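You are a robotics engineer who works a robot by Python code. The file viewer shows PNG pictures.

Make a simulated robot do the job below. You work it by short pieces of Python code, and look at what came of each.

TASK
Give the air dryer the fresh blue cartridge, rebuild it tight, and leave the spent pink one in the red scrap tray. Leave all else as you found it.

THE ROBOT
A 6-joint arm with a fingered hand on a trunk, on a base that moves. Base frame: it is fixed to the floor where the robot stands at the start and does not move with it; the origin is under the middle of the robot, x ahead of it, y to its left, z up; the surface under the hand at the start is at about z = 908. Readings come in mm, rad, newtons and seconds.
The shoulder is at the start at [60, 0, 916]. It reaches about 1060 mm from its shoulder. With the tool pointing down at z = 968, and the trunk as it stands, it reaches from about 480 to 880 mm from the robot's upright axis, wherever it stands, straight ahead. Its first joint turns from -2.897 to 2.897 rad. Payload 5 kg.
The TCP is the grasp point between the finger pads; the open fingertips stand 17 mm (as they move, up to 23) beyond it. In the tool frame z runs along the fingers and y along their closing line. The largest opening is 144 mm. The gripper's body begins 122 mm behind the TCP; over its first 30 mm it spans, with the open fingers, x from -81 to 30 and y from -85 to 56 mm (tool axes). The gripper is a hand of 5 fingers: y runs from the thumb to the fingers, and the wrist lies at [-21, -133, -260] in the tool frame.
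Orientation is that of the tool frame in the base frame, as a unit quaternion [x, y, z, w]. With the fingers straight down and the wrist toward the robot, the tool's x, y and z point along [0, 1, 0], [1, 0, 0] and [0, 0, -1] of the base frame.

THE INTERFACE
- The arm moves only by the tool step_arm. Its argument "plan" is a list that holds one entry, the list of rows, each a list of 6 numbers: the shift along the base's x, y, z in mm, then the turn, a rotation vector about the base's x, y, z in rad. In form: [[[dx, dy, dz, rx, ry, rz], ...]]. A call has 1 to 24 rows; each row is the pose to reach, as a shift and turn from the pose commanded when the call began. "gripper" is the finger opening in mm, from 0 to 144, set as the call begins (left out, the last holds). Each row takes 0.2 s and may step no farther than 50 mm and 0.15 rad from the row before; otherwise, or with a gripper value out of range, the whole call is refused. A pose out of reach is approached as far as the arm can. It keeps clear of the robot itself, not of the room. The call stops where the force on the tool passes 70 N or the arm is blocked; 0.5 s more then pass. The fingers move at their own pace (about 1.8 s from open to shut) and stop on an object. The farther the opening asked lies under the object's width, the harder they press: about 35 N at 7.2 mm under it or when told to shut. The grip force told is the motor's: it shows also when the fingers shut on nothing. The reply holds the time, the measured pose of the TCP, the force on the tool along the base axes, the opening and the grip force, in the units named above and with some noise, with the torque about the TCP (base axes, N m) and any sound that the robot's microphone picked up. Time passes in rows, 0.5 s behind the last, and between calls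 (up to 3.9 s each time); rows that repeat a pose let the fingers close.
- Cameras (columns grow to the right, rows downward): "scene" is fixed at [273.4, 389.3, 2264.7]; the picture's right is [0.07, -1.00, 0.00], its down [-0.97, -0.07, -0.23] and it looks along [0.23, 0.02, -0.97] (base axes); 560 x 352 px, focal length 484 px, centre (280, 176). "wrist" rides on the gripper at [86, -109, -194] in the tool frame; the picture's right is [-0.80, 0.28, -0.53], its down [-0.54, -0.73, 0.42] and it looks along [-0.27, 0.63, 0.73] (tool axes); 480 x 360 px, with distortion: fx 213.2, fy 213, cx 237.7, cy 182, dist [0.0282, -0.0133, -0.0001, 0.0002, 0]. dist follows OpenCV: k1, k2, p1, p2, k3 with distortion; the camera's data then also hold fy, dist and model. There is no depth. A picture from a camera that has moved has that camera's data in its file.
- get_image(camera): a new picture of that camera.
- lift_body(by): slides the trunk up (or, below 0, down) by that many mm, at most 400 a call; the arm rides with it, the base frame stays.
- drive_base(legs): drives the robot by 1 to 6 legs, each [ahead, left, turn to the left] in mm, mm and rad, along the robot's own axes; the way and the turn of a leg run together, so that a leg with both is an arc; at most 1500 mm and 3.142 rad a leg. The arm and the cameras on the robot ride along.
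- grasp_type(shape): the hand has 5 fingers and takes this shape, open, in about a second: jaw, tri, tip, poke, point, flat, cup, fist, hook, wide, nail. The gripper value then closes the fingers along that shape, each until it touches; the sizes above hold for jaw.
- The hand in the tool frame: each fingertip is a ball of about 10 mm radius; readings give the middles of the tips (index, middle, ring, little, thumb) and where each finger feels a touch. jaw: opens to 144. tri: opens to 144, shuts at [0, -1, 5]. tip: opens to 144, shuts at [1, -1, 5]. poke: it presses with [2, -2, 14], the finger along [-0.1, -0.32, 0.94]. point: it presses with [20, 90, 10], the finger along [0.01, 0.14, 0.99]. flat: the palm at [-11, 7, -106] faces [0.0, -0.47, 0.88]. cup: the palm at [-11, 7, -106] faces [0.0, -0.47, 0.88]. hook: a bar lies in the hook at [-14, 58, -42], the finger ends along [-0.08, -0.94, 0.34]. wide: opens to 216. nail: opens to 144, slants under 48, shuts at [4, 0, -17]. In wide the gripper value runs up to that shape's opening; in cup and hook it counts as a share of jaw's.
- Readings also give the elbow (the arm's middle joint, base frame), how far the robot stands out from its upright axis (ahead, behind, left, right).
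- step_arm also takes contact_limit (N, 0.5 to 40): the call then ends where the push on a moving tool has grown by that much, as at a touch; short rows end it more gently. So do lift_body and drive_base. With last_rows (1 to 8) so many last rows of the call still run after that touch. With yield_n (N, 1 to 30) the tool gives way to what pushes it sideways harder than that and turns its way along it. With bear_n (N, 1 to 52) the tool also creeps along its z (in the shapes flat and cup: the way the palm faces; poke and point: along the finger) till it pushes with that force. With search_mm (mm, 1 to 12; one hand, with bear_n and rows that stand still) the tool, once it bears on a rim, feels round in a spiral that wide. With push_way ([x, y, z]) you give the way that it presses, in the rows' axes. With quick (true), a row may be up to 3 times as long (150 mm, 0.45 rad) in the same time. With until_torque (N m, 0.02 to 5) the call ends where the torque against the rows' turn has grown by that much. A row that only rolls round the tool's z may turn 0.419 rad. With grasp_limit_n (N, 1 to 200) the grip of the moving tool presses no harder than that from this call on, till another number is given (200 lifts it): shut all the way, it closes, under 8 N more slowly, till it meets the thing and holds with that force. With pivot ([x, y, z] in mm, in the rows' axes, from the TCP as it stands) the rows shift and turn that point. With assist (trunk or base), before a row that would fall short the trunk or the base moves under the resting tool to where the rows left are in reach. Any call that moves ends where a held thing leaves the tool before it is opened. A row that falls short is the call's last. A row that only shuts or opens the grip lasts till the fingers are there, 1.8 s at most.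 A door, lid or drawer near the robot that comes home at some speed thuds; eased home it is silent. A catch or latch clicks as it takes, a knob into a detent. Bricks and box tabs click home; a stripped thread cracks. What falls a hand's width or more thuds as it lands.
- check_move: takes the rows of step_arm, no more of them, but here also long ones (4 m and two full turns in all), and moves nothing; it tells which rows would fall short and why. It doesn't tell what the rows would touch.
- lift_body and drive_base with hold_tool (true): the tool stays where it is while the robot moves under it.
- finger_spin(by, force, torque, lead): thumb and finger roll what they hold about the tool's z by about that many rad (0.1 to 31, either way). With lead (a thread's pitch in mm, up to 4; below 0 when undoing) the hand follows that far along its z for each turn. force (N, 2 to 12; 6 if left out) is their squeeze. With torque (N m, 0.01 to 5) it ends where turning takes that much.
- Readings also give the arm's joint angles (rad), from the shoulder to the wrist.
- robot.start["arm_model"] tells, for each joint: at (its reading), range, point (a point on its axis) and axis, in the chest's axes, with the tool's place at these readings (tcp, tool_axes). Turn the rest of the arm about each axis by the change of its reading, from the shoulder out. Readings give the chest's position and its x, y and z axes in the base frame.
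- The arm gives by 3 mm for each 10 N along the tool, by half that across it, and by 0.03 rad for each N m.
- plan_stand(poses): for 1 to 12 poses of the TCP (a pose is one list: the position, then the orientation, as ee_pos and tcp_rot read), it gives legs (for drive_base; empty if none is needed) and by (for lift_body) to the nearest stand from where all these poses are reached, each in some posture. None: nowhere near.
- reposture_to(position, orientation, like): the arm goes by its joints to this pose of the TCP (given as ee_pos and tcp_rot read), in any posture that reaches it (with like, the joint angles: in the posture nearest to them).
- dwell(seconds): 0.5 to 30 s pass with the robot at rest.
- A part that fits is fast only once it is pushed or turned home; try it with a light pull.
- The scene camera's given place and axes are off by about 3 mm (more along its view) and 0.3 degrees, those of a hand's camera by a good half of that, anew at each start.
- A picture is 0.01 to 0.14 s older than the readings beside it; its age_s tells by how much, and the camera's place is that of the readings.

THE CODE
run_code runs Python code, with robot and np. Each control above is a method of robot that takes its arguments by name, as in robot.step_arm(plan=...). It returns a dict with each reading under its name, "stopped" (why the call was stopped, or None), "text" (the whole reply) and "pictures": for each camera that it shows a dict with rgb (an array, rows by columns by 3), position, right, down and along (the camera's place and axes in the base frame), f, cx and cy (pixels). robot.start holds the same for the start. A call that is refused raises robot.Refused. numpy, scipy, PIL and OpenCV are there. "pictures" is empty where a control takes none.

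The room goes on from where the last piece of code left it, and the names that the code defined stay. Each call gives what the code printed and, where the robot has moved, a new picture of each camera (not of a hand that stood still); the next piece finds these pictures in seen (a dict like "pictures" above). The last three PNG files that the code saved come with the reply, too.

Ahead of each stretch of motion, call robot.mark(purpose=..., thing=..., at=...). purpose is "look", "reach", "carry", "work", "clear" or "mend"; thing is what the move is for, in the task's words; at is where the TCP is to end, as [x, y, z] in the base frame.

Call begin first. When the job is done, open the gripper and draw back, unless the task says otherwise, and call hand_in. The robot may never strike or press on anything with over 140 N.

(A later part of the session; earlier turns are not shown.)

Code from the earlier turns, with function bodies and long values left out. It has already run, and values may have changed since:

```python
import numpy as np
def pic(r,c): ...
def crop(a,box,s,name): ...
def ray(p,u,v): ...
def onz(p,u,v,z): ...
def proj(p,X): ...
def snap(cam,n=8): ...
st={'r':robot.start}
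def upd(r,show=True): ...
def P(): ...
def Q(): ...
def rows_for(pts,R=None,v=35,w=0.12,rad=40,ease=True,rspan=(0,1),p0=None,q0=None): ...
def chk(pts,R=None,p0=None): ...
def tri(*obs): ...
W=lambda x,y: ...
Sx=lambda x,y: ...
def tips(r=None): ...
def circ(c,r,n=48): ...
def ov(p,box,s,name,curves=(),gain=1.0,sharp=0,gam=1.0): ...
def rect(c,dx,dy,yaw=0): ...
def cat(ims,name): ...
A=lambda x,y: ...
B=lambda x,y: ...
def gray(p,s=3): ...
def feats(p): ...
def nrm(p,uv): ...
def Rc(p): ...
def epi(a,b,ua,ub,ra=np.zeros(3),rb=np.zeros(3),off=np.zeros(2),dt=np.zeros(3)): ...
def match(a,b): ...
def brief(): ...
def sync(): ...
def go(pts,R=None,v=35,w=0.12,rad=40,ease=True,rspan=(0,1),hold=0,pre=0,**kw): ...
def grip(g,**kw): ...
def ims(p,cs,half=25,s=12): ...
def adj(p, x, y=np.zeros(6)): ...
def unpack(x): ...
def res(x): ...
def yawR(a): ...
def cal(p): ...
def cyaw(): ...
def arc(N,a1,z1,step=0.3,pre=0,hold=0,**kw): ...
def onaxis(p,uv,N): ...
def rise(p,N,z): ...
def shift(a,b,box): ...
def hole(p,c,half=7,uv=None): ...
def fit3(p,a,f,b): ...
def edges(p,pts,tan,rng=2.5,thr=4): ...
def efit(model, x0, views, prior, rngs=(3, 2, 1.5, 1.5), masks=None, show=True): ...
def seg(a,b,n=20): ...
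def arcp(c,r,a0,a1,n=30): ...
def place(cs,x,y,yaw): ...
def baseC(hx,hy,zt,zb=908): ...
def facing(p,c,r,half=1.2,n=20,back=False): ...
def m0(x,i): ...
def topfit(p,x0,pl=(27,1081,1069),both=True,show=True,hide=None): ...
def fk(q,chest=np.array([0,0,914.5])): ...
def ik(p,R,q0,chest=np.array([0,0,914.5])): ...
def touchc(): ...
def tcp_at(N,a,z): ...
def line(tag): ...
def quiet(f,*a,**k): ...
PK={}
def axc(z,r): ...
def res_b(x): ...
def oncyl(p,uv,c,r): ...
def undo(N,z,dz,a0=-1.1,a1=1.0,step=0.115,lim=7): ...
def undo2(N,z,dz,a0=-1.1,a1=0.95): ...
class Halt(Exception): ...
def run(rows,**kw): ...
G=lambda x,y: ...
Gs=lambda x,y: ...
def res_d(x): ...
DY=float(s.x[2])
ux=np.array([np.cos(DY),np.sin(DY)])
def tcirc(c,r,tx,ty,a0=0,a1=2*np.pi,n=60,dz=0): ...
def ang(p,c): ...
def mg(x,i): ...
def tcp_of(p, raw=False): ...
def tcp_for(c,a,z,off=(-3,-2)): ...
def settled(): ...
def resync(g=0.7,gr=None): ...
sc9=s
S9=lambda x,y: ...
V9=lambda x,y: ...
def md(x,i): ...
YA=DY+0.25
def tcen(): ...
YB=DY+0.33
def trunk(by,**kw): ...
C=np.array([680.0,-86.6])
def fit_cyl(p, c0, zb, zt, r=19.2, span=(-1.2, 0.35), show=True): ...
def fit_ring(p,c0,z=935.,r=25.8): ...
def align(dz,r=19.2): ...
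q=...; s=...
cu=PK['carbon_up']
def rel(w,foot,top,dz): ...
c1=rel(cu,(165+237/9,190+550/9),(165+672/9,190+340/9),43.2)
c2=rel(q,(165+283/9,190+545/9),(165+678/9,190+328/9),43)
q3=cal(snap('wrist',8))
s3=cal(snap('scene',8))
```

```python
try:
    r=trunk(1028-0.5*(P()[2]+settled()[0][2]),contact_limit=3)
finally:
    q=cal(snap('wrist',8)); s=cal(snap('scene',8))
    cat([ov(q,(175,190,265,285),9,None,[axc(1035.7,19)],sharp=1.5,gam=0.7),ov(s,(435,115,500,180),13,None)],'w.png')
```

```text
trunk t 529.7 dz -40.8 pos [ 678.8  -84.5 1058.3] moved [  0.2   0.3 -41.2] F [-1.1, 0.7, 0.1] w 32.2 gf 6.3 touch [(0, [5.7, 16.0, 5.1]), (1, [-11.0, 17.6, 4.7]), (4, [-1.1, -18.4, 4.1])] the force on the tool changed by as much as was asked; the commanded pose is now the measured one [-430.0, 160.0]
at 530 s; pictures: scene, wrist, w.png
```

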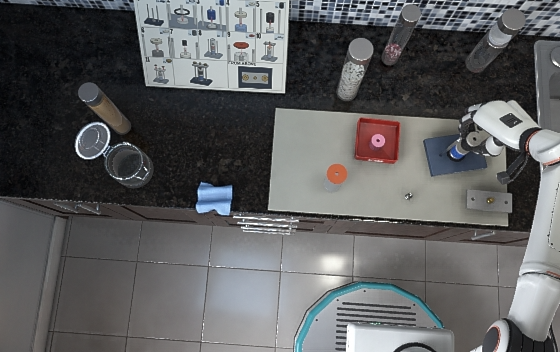

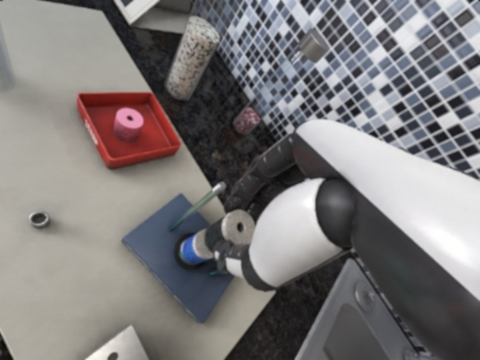

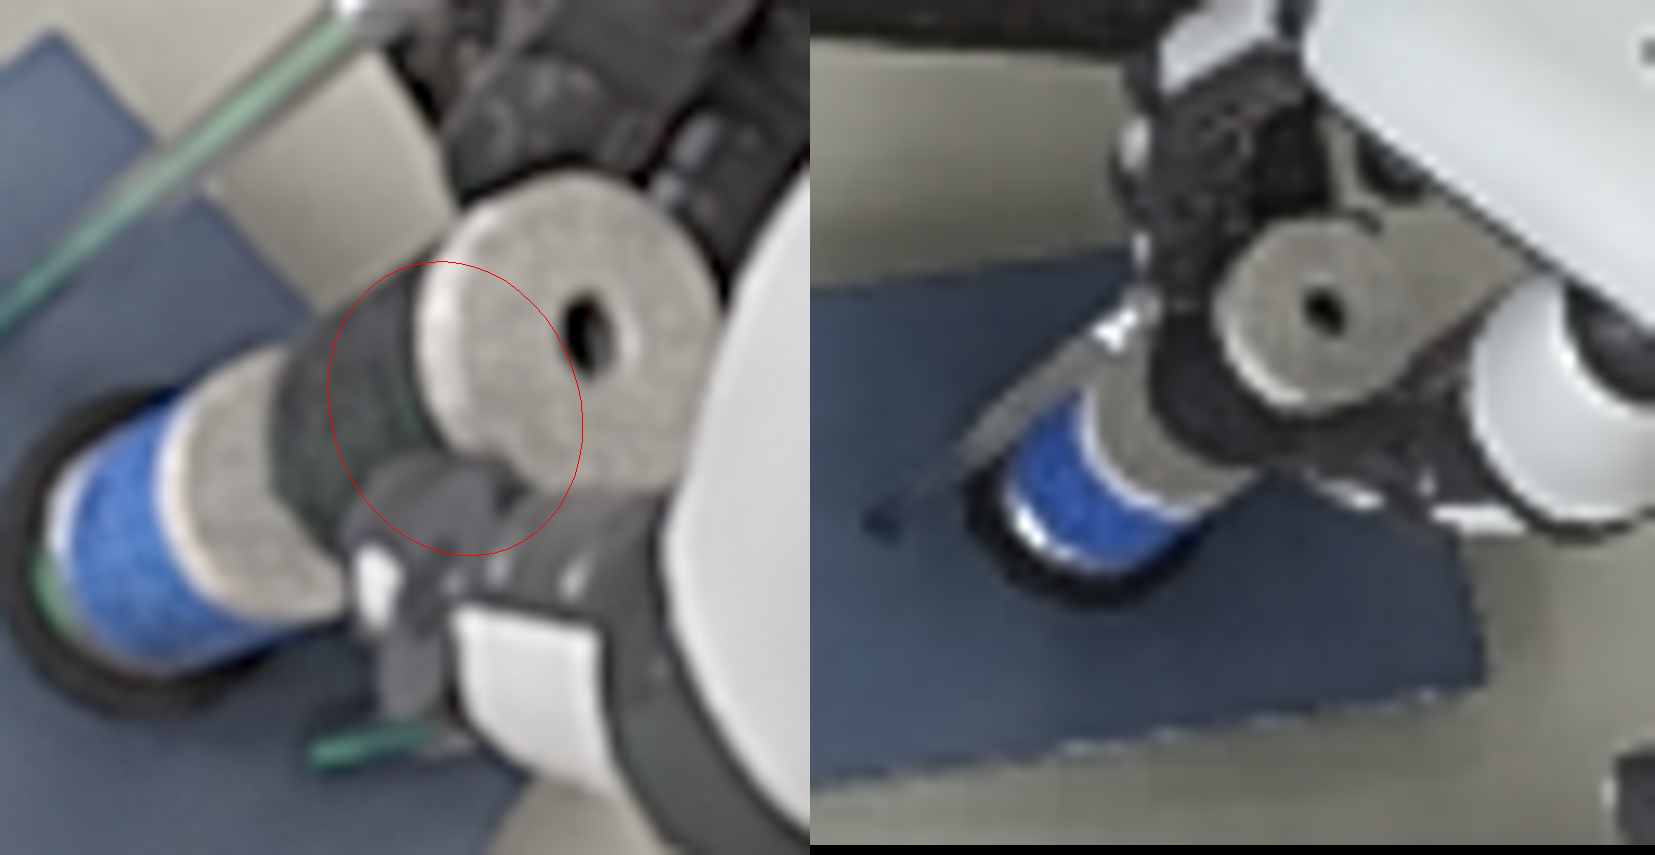

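```python
sync()
go([st['cp']+[-1.6,0.6,-1.5],st['cp']+[-1.6,0.6,-12]],None,v=1.6,ease=False,rad=0.5,contact_limit=4)
q=cal(snap('wrist',8)); s=cal(snap('scene',8))
cat([ov(q,(175,190,265,285),9,None,sharp=1.5,gam=0.7),ov(s,(435,115,500,180),13,None)],'w.png')
```

```text
t 531.7 pos [ 678.1  -84.5 1045.4] err [ 0.9 -0.6 -0.9] rv [-0.003, 0.0, 0.546] F [0.8, 0.2, 0.0] T [0.01, -0.02, 0.0] w 28.4 gf 6.2 touch [(0, [5.0, 15.6, 4.2]), (1, [-11.4, 18.9, 4.4]), (4, [-1.0, -17.8, 5.2])]  {}
at 532 s; pictures: scene, wrist, w.png
```

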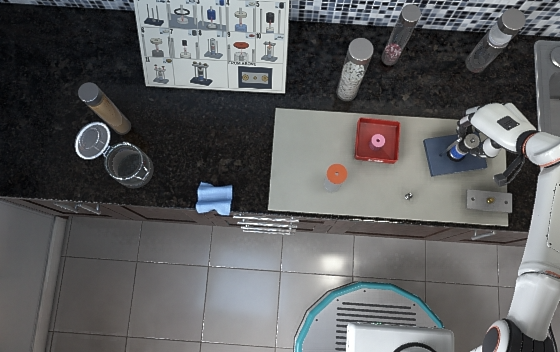

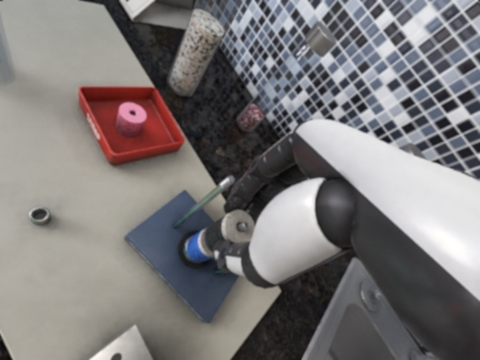

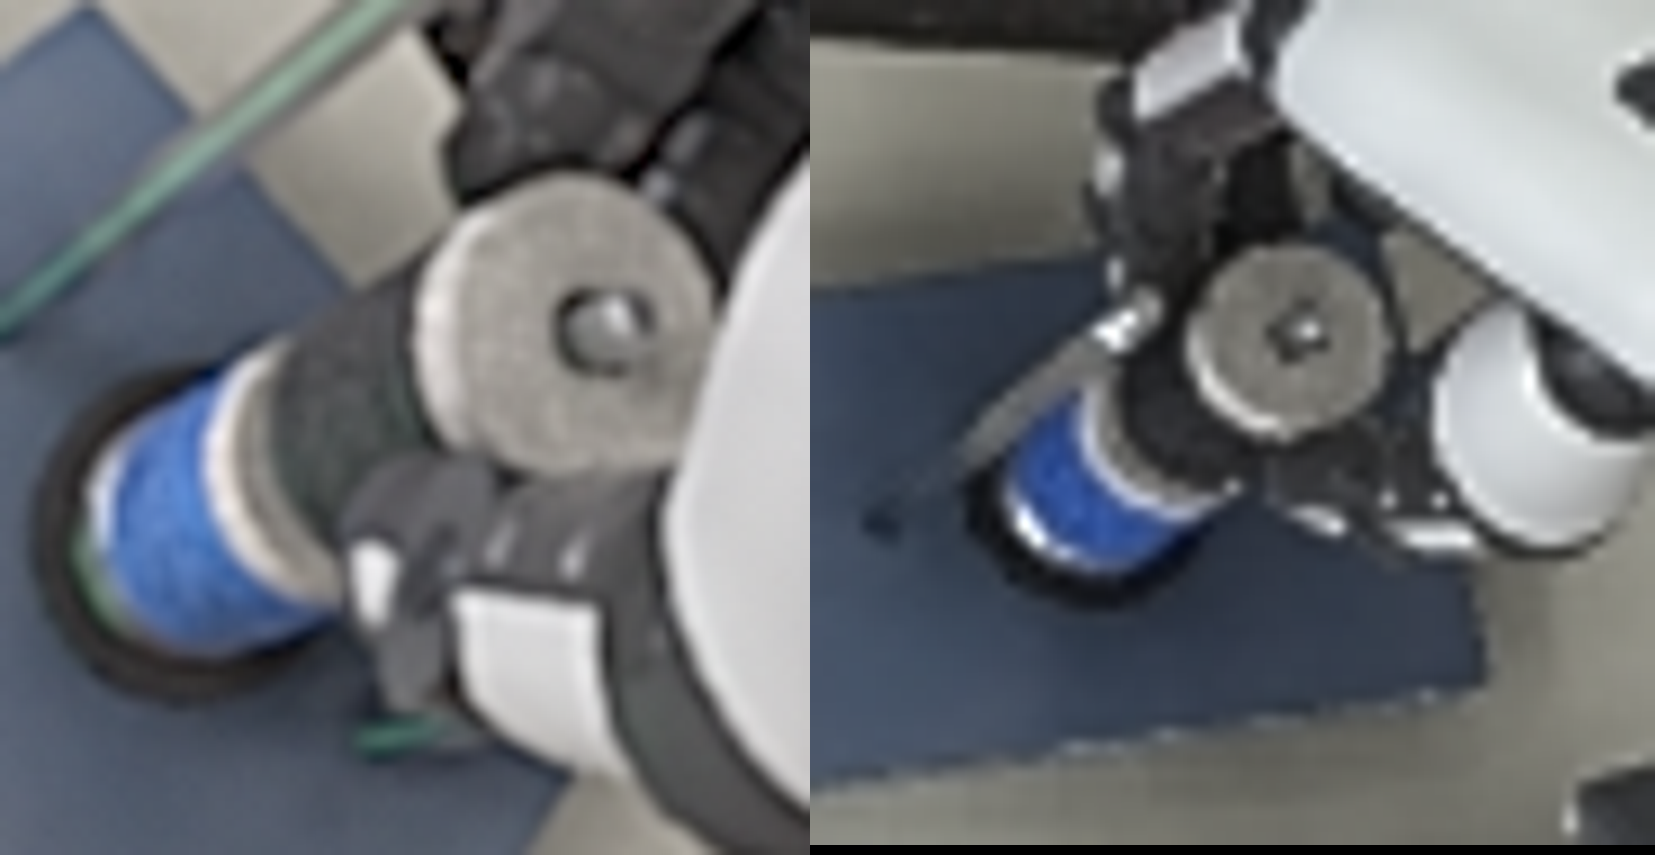

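```python
r=go([st['cp']+[0,0,-20]],None,v=2.5,ease=False,contact_limit=3)
if not r['stopped'] or abs(P()[2]-1032.5)>3.5: raise Halt('seat')
robot.mark(purpose='clear',thing='dark cartridge',at=[678,-84,1120])
go([st['cp']+[0,0,-0.3]],None,hold=2,gripper=54)
a=cal(snap('wrist',8)); PK['carbon_in']=a
robot.mark(purpose='reach',thing='spring',at=[544,50,929])
sp=PK['spring_park'][3]; SP=onz(sp,195+432/10,190+405/10,930)[:2]; print(SP)
g=tcp_for(SP,YA,958,(-3.8,-0.5)); c=st['cp'].copy()
go([[c[0],c[1],1140],[g[0],g[1],1120],g],yawR(YA),v=40,rad=45,rspan=(0.3,0.9))
p=cal(snap('wrist',12)); print(settled()[0])
cat([ov(a,(175,190,265,285),8,None,[axc(1035.7,19)],sharp=1.5,gam=0.7),ov(p,(195,205,255,265),12,None,[circ([*SP,930],7.5),circ([*SP,908],7.5)],sharp=1.5,gam=0.7)],'w.png')
```

```text
t 533.8 pos [ 677.7  -83.6 1030.7] err [0.5 0.3 0.1] rv [-0.003, 0.0, 0.546] F [-0.5, 0.3, 1.0] T [0.01, -0.02, -0.02] w 30.3 gf 5.5 touch [(0, [4.6, 15.6, 4.3]), (1, [-11.9, 16.7, 5.1]), (4, [0.6, -18.1, 4.3])] stopped in row 8: the force on the tool changed by as much as was asked; th {}
t 535.6 pos [ 676.8  -83.7 1030.6] err [-0.4  0.2  0.3] rv [-0.003, 0.0, 0.546] F [0.24, 0.22, 0.31] T [-0.03, 0.0, 0.03] w 52.3 gf 0.1 touch []  {}
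[548.1  44.8]
t 538.9 pos [544.   49.5 958.3] err [-2.8  1.1  0.3] rv [0.0, 0.0, 0.464] F [-1.0, 0.3, 0.4] T [0.0, -0.03, -0.03] w 52.3 gf 0.1 touch []  {}
[545.3  50.3 958. ]
at 539 s; pictures: scene, wrist, w.png
```

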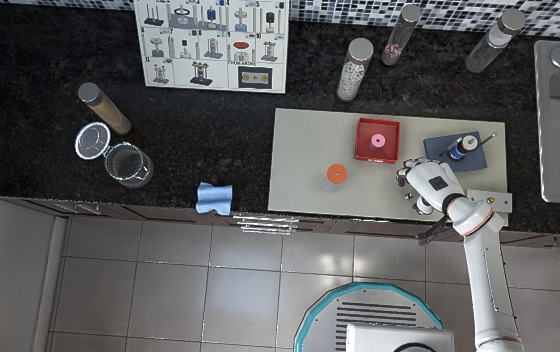

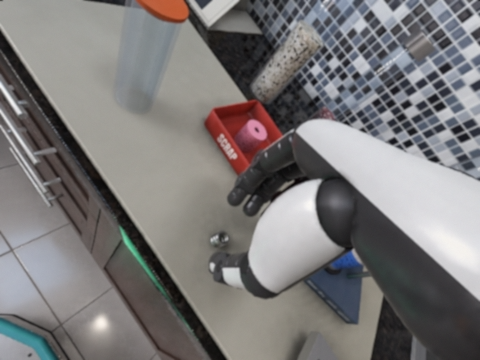

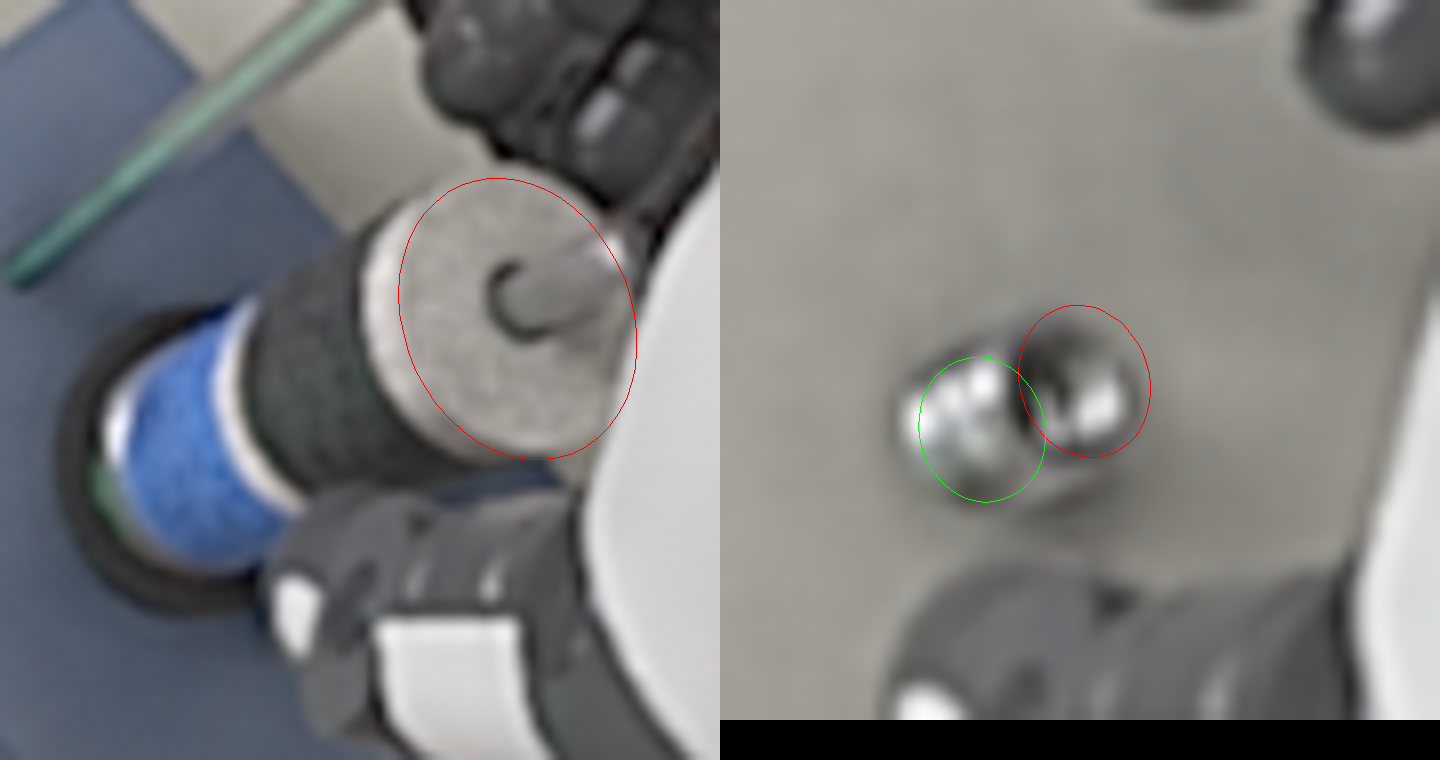

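```python
SP=np.array([546.5,45.9])
e=0.5*(P()+settled()[0])-st['cp']; print(e)
go([tcp_for(SP,YA,928.8,(-4,-0.3))-0.7*e],yawR(YA),v=8,gripper=32)
print(settled()[0])
a=cal(snap('wrist',8))
if st['r'].get('touch') or np.linalg.norm(st['r']['ft_force'])>2.5: raise Halt('touch')
grip(0,grasp_limit_n=4); tcen()
b=cal(snap('wrist',8)); PK['spring_grasp2']=(P(),Q(),st['cp'].copy(),b)
cat([ov(w,(200,195,260,255),8,None,sharp=1.5,gam=0.7) for w in (a,b,PK['spring_up'])],'w.png')
```

```text
[-2.2  1.5  0.1]
t 540.4 pos [544.8  48.  929.7] err [-1.7 -0.5  1. ] rv [0.0, 0.0, 0.464] F [0.7, 0.7, 0.3] T [0.0, 0.02, 0.02] w 33.0 gf 0.1 touch []  {}
[545.8  50.9 928.7]
t 542.5 pos [547.4  49.  929. ] err [0.9 0.5 0.3] rv [-0.001, -0.001, 0.464] F [-0.22, 0.19, 0.3] T [-0.04, -0.01, 0.0] w 5.5 gf 2.9 touch [(0, [1.0, 4.6, 5.8]), (1, [-13.4, 9.2, 5.0]), (4, [-2.6, -6.2, 3.9])]  {}
   centre in tool [-7.9  1.6  9.4] base [552.3  42.6 924.1]
at 542 s; pictures: scene, wrist, w.png
```

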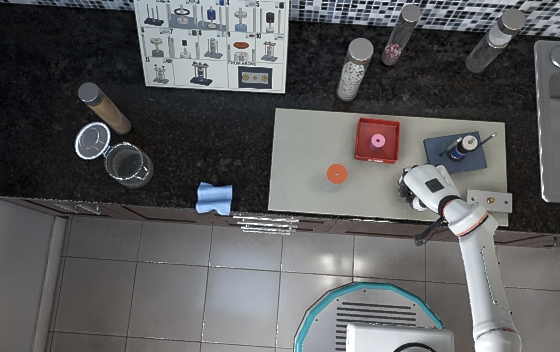

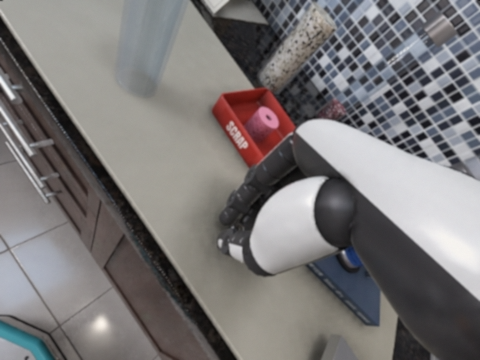

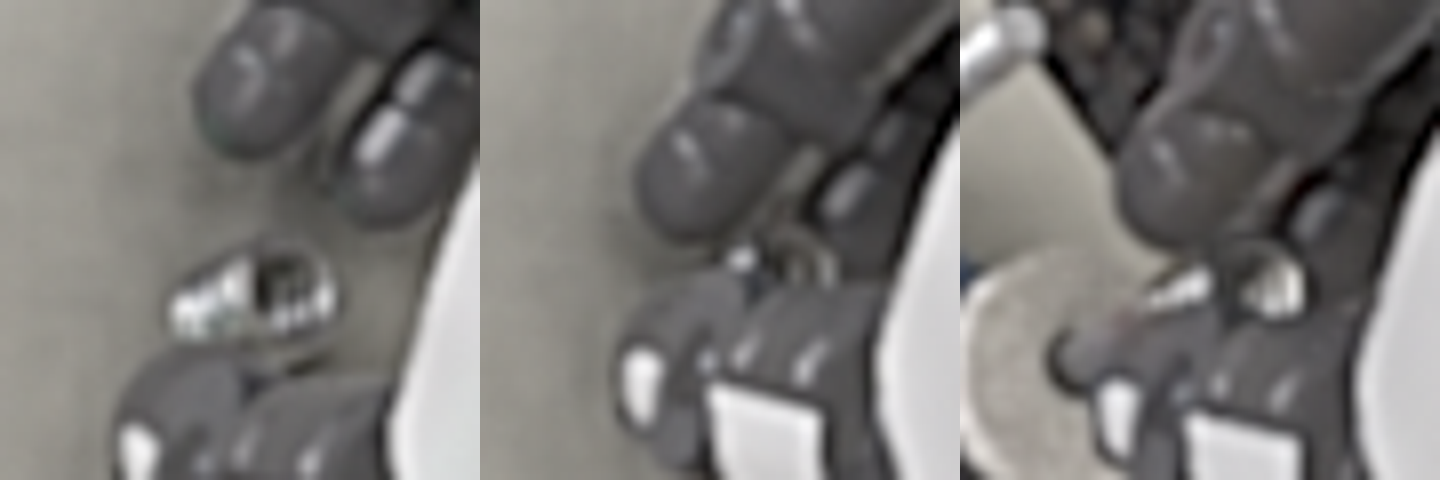

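```python
robot.mark(purpose='carry',thing='spring onto the centre pin',at=[676,-81,1057])
g=tcp_for(C,YA,1087,(-6.8,1.4)); c=st['cp'].copy()
go([[c[0],c[1],1130],[g[0],g[1],1140],g],yawR(YA),v=36,rad=45); tcen()
p=cal(snap('wrist',12)); s=cal(snap('scene',12)); print(tcp_of(p)[0]); su=PK['spring_up']
cat([ov(su,(190,200,260,270),9,None,sharp=1.5,gam=0.6),ov(p,(190,200,260,270),9,None,sharp=1.5,gam=0.6),ov(s,(452,118,497,163),14,None,gam=.7)],'w.png')
```

```text
t 546.5 pos [ 675.7  -81.2 1088.8] err [-0.  -0.1  1.8] rv [0.0, 0.0, 0.464] F [-0.5, 0.7, 0.4] T [-0.02, -0.02, 0.02] w 5.0 gf 2.9 touch [(0, [-0.4, 5.4, 6.5]), (1, [-11.8, 8.6, 4.4]), (4, [-4.2, -6.2, 5.2])]  {}
   centre in tool [-7.7  1.4  8.3] base [ 680.4  -87.5 1083.4]
[ 675.6  -80.5 1088. ]
at 547 s; pictures: scene, wrist, w.png
```

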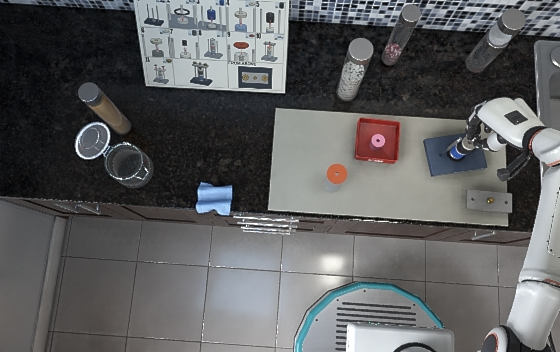

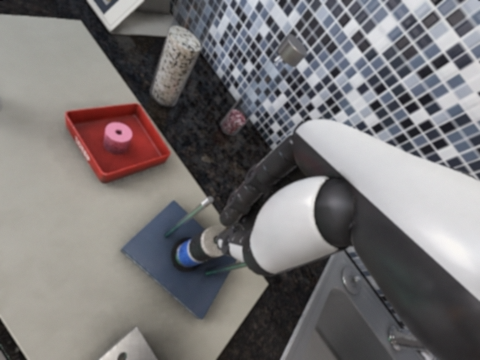

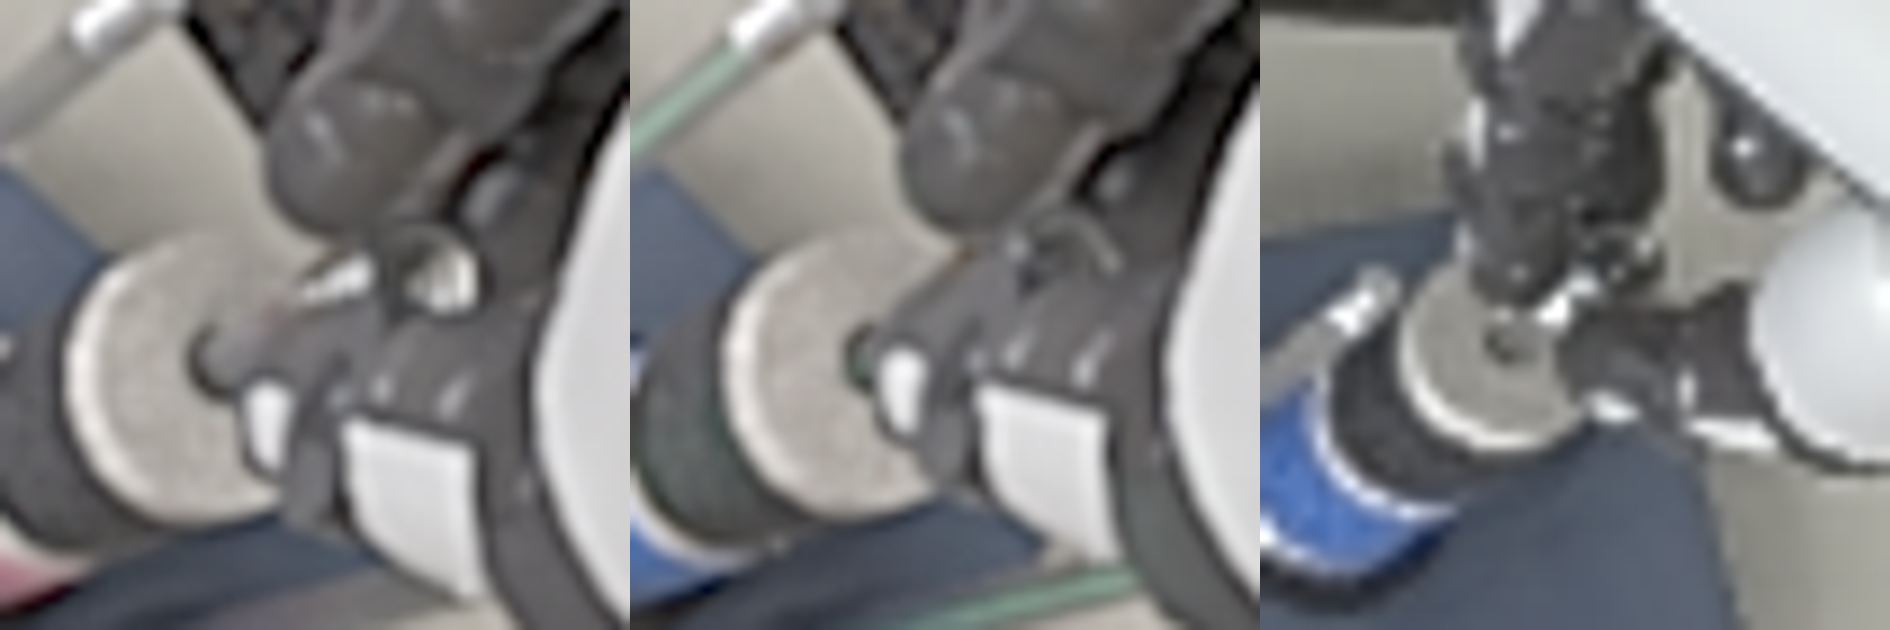

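```python
print('on pin',onz(sc9,420+584/11,115+280/11,1057.7),'now',onz(s,452+362/14,118+262/14,1057.7+(1088.4-1056.2)-0.3))
cat([ov(sc9,(460,125,490,155),24,None,gam=.6),ov(s,(460,125,490,155),24,None,[circ([683.3,-87,1089.6],7.5),circ([683.3,-87,1067.6],7.5)],gam=.5)],'w.png')
```

```text
on pin [ 680.7  -86.1 1057.7] now [ 680.7  -85.9 1089.6]
at 547 s; pictures: w.png
```

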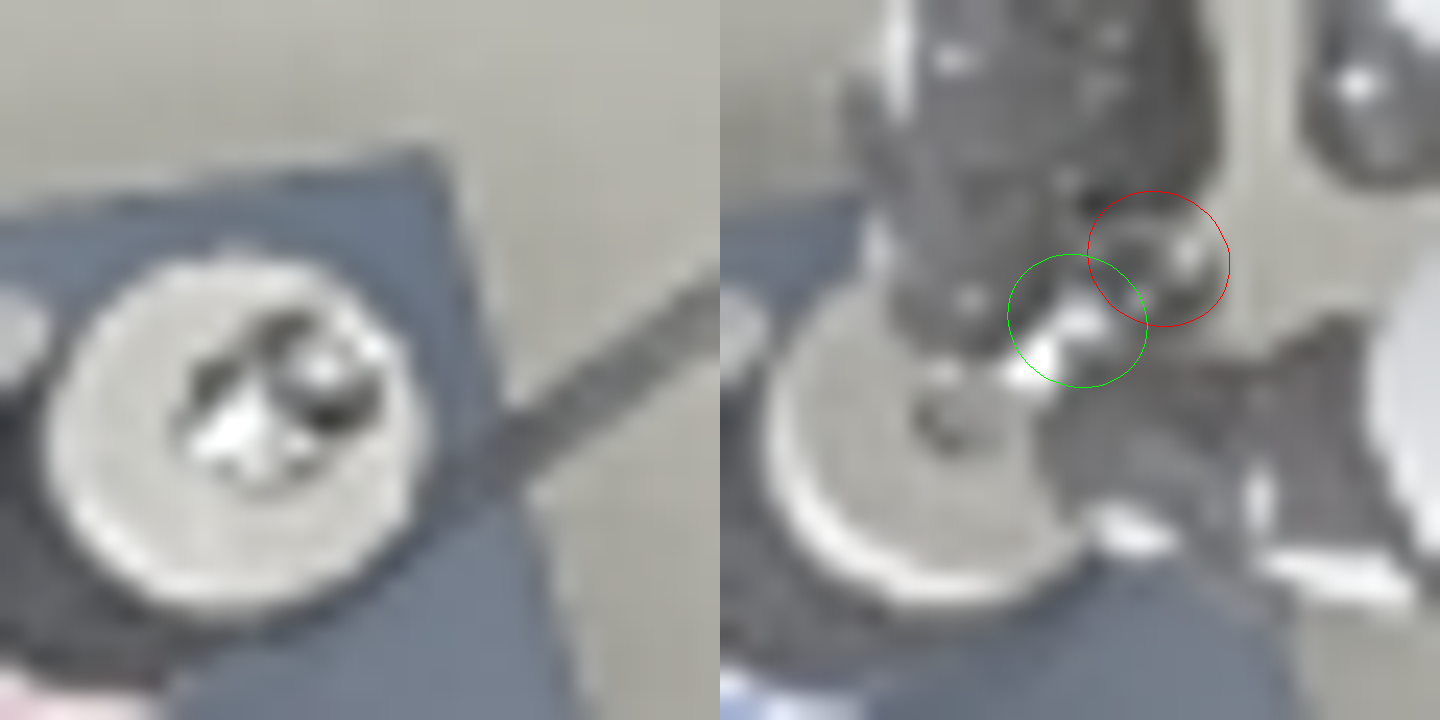

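```python
try:
    r=trunk(-36,contact_limit=1.3)
finally:
    q=cal(snap('wrist',8)); s=cal(snap('scene',8))
    cat([ov(PK['spring_grasp'][3],(190,200,260,270),9,None,sharp=1.5,gam=0.6),ov(q,(190,200,260,270),9,None,sharp=1.5,gam=0.6),ov(s,(452,118,497,163),14,None,gam=.6)],'w.png')
```

```text
trunk t 549.3 dz -31.9 pos [ 677.1  -80.9 1057.4] moved [  1.4   0.3 -31.4] F [0.3, 0.2, 0.6] w 5.1 gf 2.7 touch [(0, [-0.6, 4.5, 4.6]), (1, [-11.7, 9.1, 6.1]), (4, [-4.0, -5.5, 5.0])] the force on the tool changed by as much as was asked; the commanded pose is now the measured one [-398.0, 192.0]
at 549 s; pictures: scene, wrist, w.png
```

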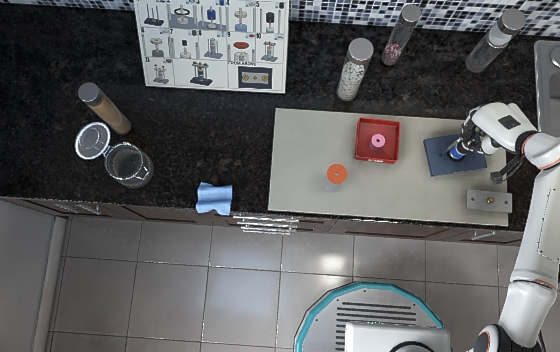

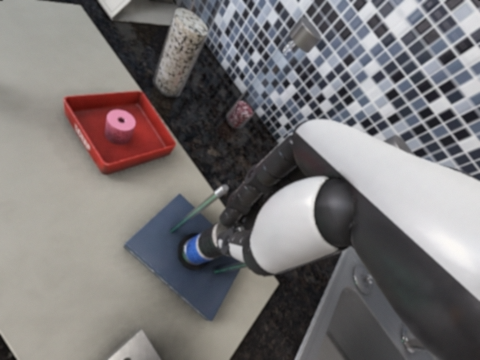

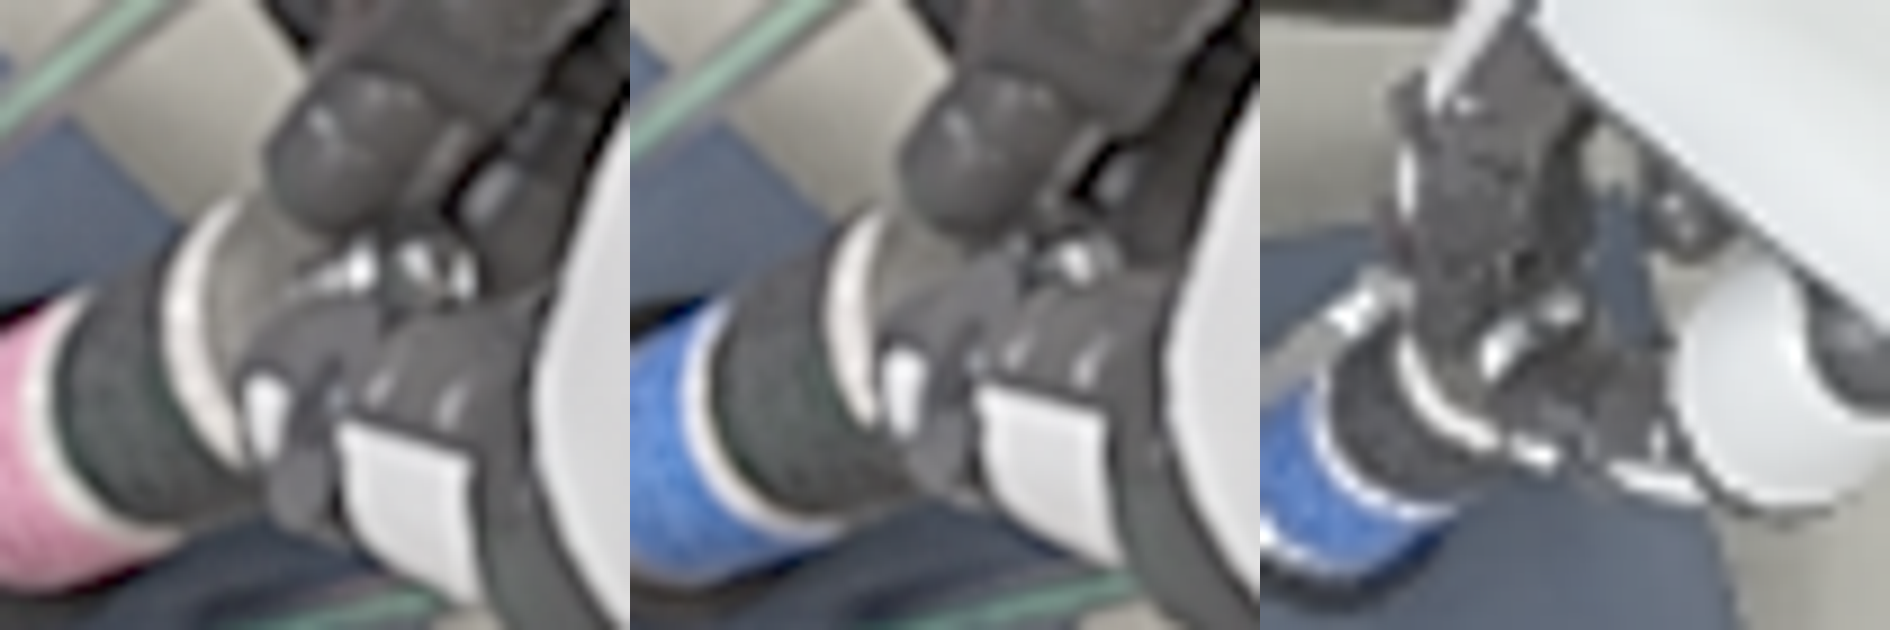

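```python
sync()
robot.mark(purpose='clear',thing='spring',at=[677,-81,1140])
grip(34)
a=cal(snap('wrist',8))
trunk(85)
robot.mark(purpose='reach',thing='clear tube with the red seal on it',at=[567,269,1027])
tp=PK['tube_park'][3]; tg=PK['tube_grasp'][3]
TB=onz(tp,130+682/6,160+405/6,1042.3)[:2]; print(TB, PK['tube_park'][0]+PK['tube_park'][1].apply([-5,-0.7,0]))
TB=np.array([568.2,265.5])
g=tcp_for(TB,DY,1072,(-4,-0.5)); c=st['cp'].copy()
go([[g[0],g[1],c[2]],g],yawR(DY),v=42,rad=55,gripper=78)
p=cal(snap('wrist',12)); s=cal(snap('scene',12)); sc10=s; print(settled()[0])
cat([ov(a,(190,195,260,265),9,None,[axc(1058,7.5)],sharp=1.5,gam=0.6),ov(p,(175,195,265,275),8,None,[circ([*TB,1042.3],26.3),circ([*TB,908],24.5)],sharp=1.5,gam=0.7),ov(s,(445,125,490,170),14,None,gam=.7)],'w.png')
```

```text
t 550.9 pos [ 677.1  -80.9 1057.2] err [ 0.   0.  -0.2] rv [0.0, 0.0, 0.464] F [0.16, 0.06, 0.1] T [0.03, 0.02, -0.01] w 32.3 gf 0.1 touch []  {}
trunk t 552.5 dz 85.7 pos [ 675.5  -80.3 1140.3] moved [-1.6  0.6 83.1] F [-0.1, -0.2, -1.1] w 32.6 gf 0.1 touch [] None [-483.0, 107.0]
[566.7 268.9] [ 567.5  265.1 1027.4]
t 556.1 pos [ 566.8  269.6 1070.9] err [-1.   0.1 -1.1] rv [0.001, 0.001, 0.215] F [-0.4, 0.4, -0.9] T [-0.02, 0.01, 0.01] w 74.9 gf 0.2 touch []  {}
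[ 567.3  270.1 1071.1]
at 556 s; pictures: scene, wrist, w.png
```

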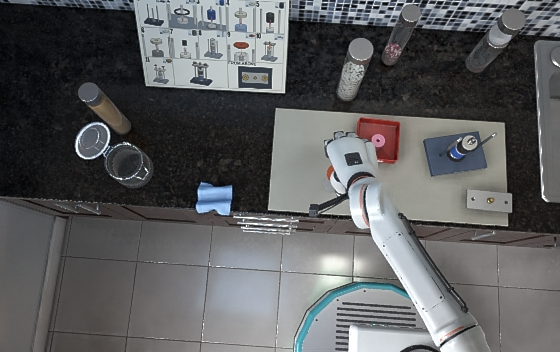

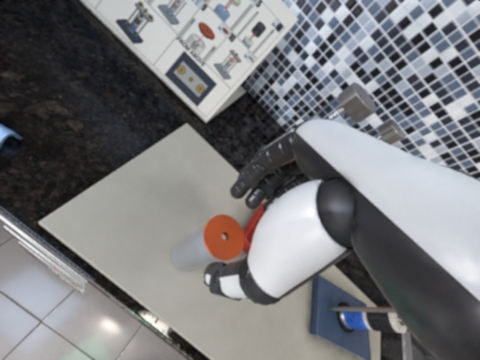

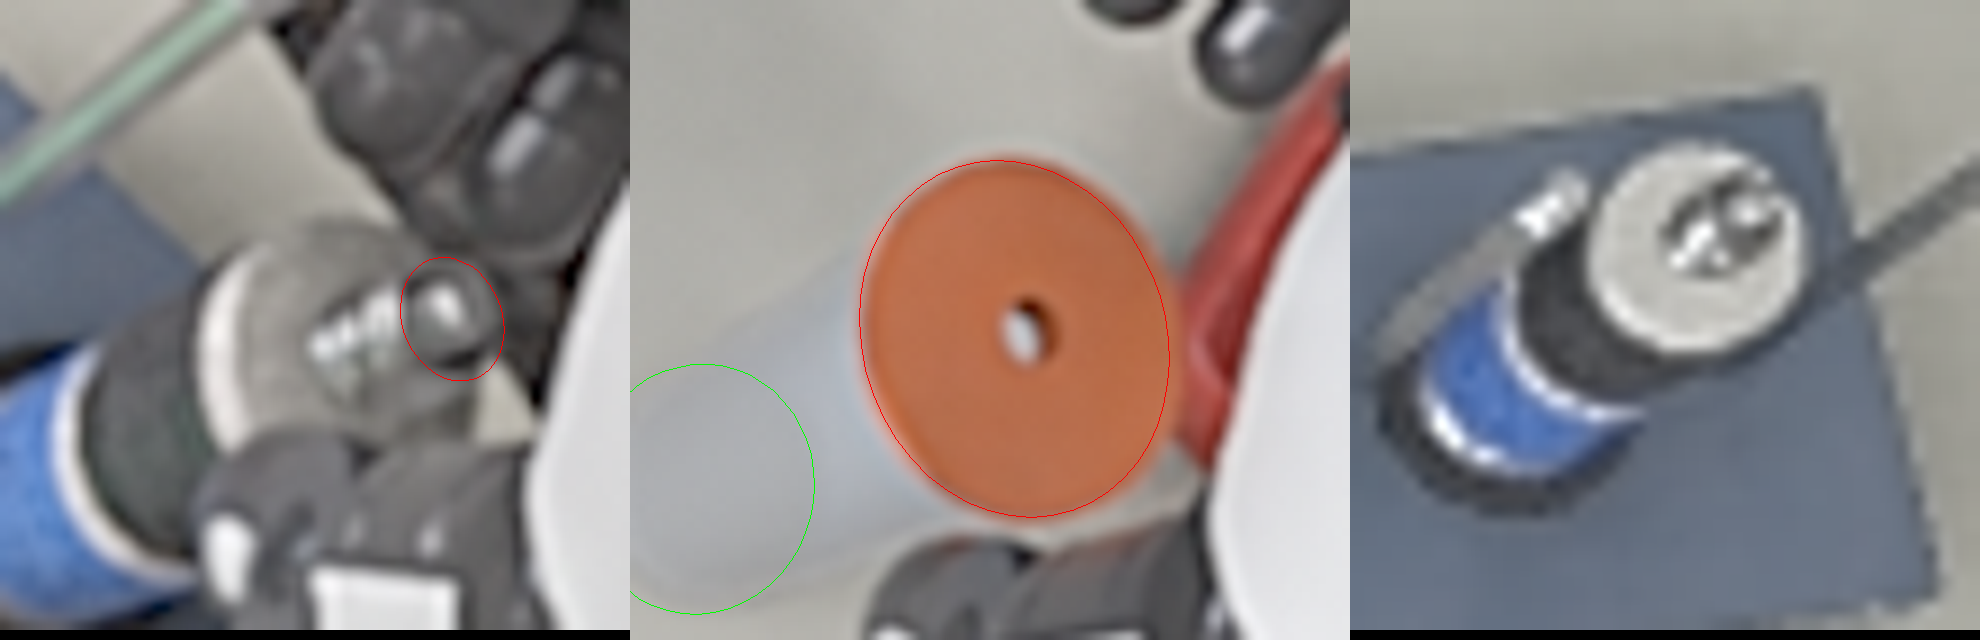

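```python
trunk(-44)
a=cal(snap('wrist',8))
if st['r'].get('touch') or np.linalg.norm(st['r']['ft_force'])>2.5: raise Halt('touch')
grip(34,grasp_limit_n=8); tcen()
b=cal(snap('wrist',8)); PK['tube_grasp2']=(P(),Q(),st['cp'].copy(),b)
cat([ov(w,(170,190,270,280),6,None,sharp=1.5,gam=1.3) for w in (tp,a,b)],'w.png')
```

```text
trunk t 557.3 dz -43.4 pos [ 565.9  268.5 1026.8] moved [ -0.9  -1.1 -44.1] F [0.0, 0.4, -0.2] w 74.9 gf 0.2 touch [] None [-439.0, 151.0]
t 558.8 pos [ 565.6  268.6 1026.4] err [-2.2 -0.9 -1.6] rv [0.001, 0.001, 0.215] F [-0.04, -0.06, 0.15] T [-0.03, 0.01, -0.02] w 43.2 gf 8.0 touch [(0, [4.0, 22.1, 4.8]), (1, [-14.2, 23.1, 5.4]), (4, [-2.5, -24.2, 4.0])]  {}
   centre in tool [-6.3 -0.1 24.5] base [ 566.9  262.4 1021.7]
at 559 s; pictures: scene, wrist, w.png
```

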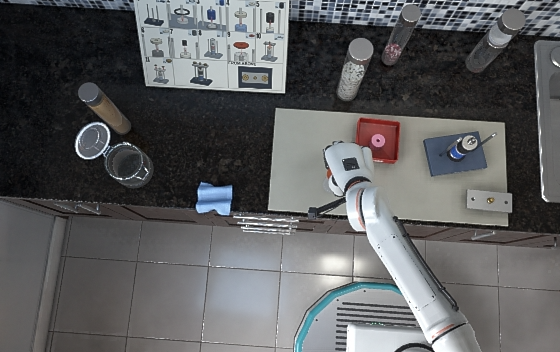

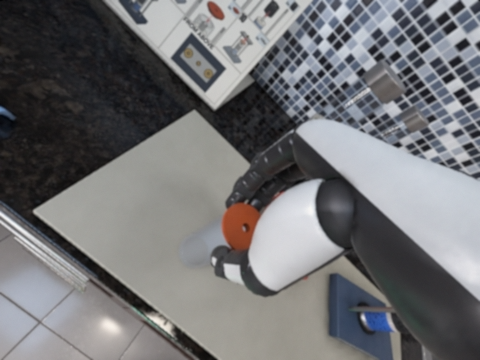

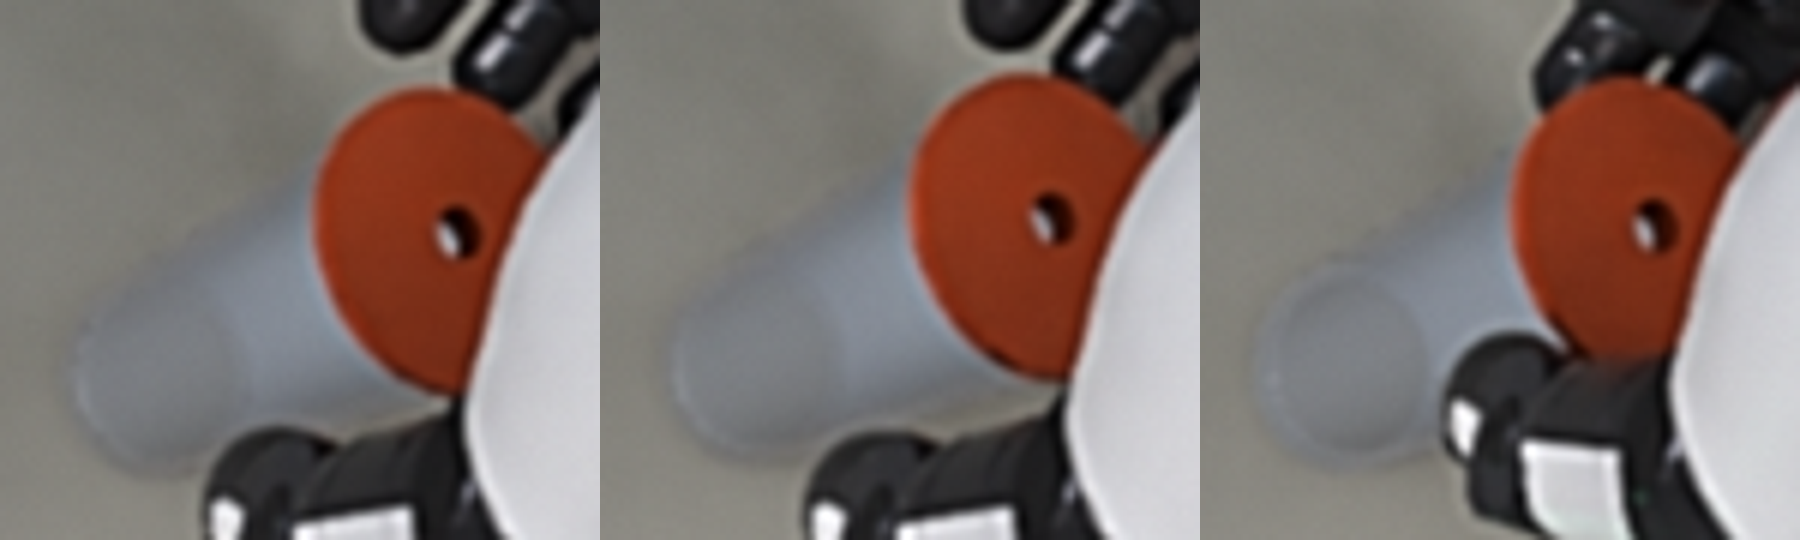

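```python
def tube_in_hand(w,init=(0,0),draw=False):
    t,Rt=tcp_of(w)
    def m(x,i):
        top=np.array([x[0],x[1],-15.5]); bot=np.array([x[2],x[3],119.])
        a=ang(w,t+Rt.apply(bot)); ct=t+Rt.apply(top); cb=t+Rt.apply(bot)
        return [arcp(cb,24.6,a-1.5,a+0.9,50),arcp(ct,26.4,a-2.6,a-1.35,30),arcp(ct-[0,0,4],26.4,a-1.0,a+0.1,20),circ(ct,3.2,14)]
    x=efit(m,[-5,0,-5+init[0],init[1]],[w],[4,4,6,6],rngs=(3,2.5,2,1.5),show=False); print('top',x[:2],'bottom',x[2:],'diff',x[2:]-x[:2]); return x,m(x,0)
out=[]
for w,i0 in ((PK['tube_grasp'][3],(0,0)),(PK['tube_top'],(0,0)),(tp,(0,0)),(a,(0,0)),(b,(3,-2))):
    x,cs=tube_in_hand(w,i0); out.append(ov(w,(170,190,270,280),6,None,cs,sharp=1.5,gam=1.1))
cat(out[:2],'a.png'); cat(out[2:],'w.png')
```

```text
top [-4.4 -0.1] bottom [-4.3 -0.7] diff [ 0.1 -0.6]
top [-4.8 -0.2] bottom [-4.2 -0.9] diff [ 0.6 -0.8]
top [-7.6 -1.3] bottom [-12.  -1.] diff [-4.4  0.3]
top [-6.  1.] bottom [-10.4   0.7] diff [-4.4 -0.3]
top [-6.4  0.4] bottom [-6.2 -1.3] diff [ 0.1 -1.8]
at 559 s; pictures: a.png, w.png
```

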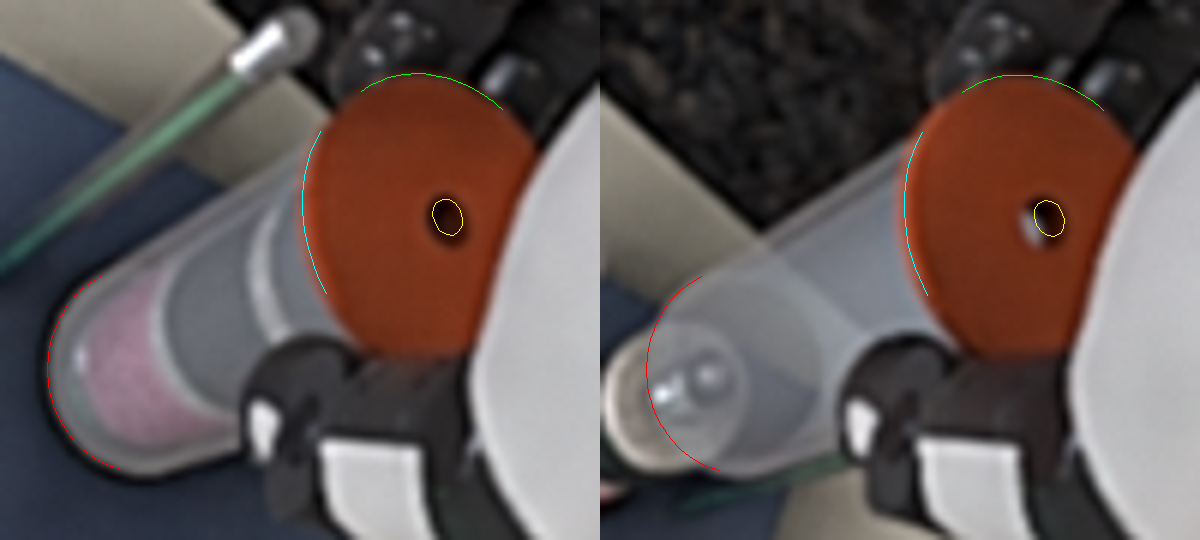

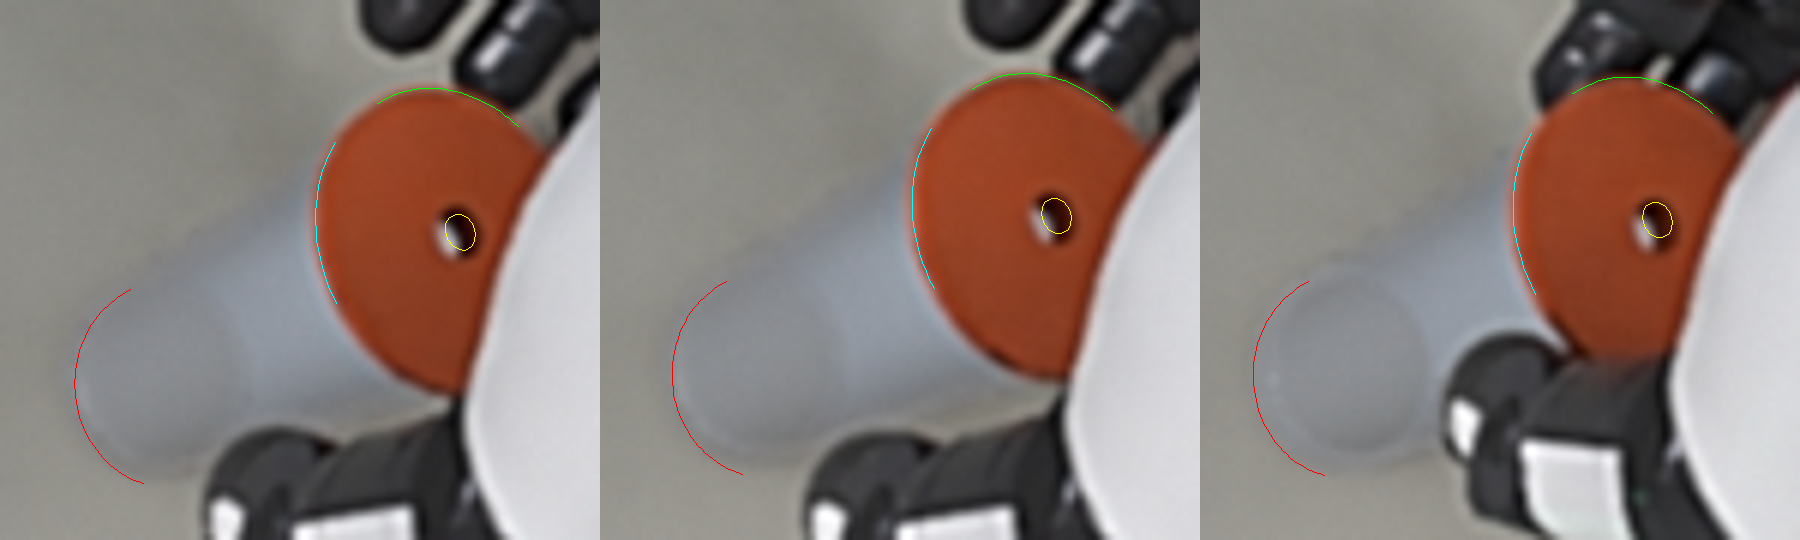

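```python
robot.mark(purpose='carry',thing='clear tube with the red seal over the stack',at=[679,-80,1053])
g=tcp_for(C,DY,1196,(-6.3,-0.8)); c=st['cp'].copy()
go([[c[0],c[1],1130],[g[0]-95*ux[0],g[1]-95*ux[1],1198],g],yawR(DY),v=30,rad=55); tcen()
p=cal(snap('wrist',12)); s=cal(snap('scene',12)); r0=PK['tube_top']; rs=PK['tube_top_s']
print(tcp_of(p)[0],tcp_of(r0)[0])
x1,c1=tube_in_hand(p)
cat([ov(r0,(140,205,260,290),7,None,sharp=1.5,gam=0.8),ov(p,(140,205,260,290),7,None,c1,sharp=1.5,gam=0.8)],'w.png')
cat([ov(rs,(440,105,520,165),11,None),ov(s,(440,105,520,165),11,None)],'s.png')
```

```text
t 564.8 pos [ 679.2  -80.  1195.1] err [-0.2  0.3 -0.9] rv [0.001, 0.001, 0.215] F [0.0, 0.4, -1.5] T [0.05, -0.03, -0.01] w 42.0 gf 7.8 touch [(0, [4.9, 20.9, 4.9]), (1, [-14.0, 23.1, 5.9]), (4, [-2.7, -24.6, 3.8])]  {}
   centre in tool [-7.2 -0.5 24.5] base [ 680.3  -87.1 1190.2]
[ 678.2  -79.2 1194. ] [ 678.8  -82.5 1199.3]
top [-7.  -0.2] bottom [-1.6 -4.5] diff [ 5.4 -4.2]
at 565 s; pictures: scene, wrist, w.png, s.png
```

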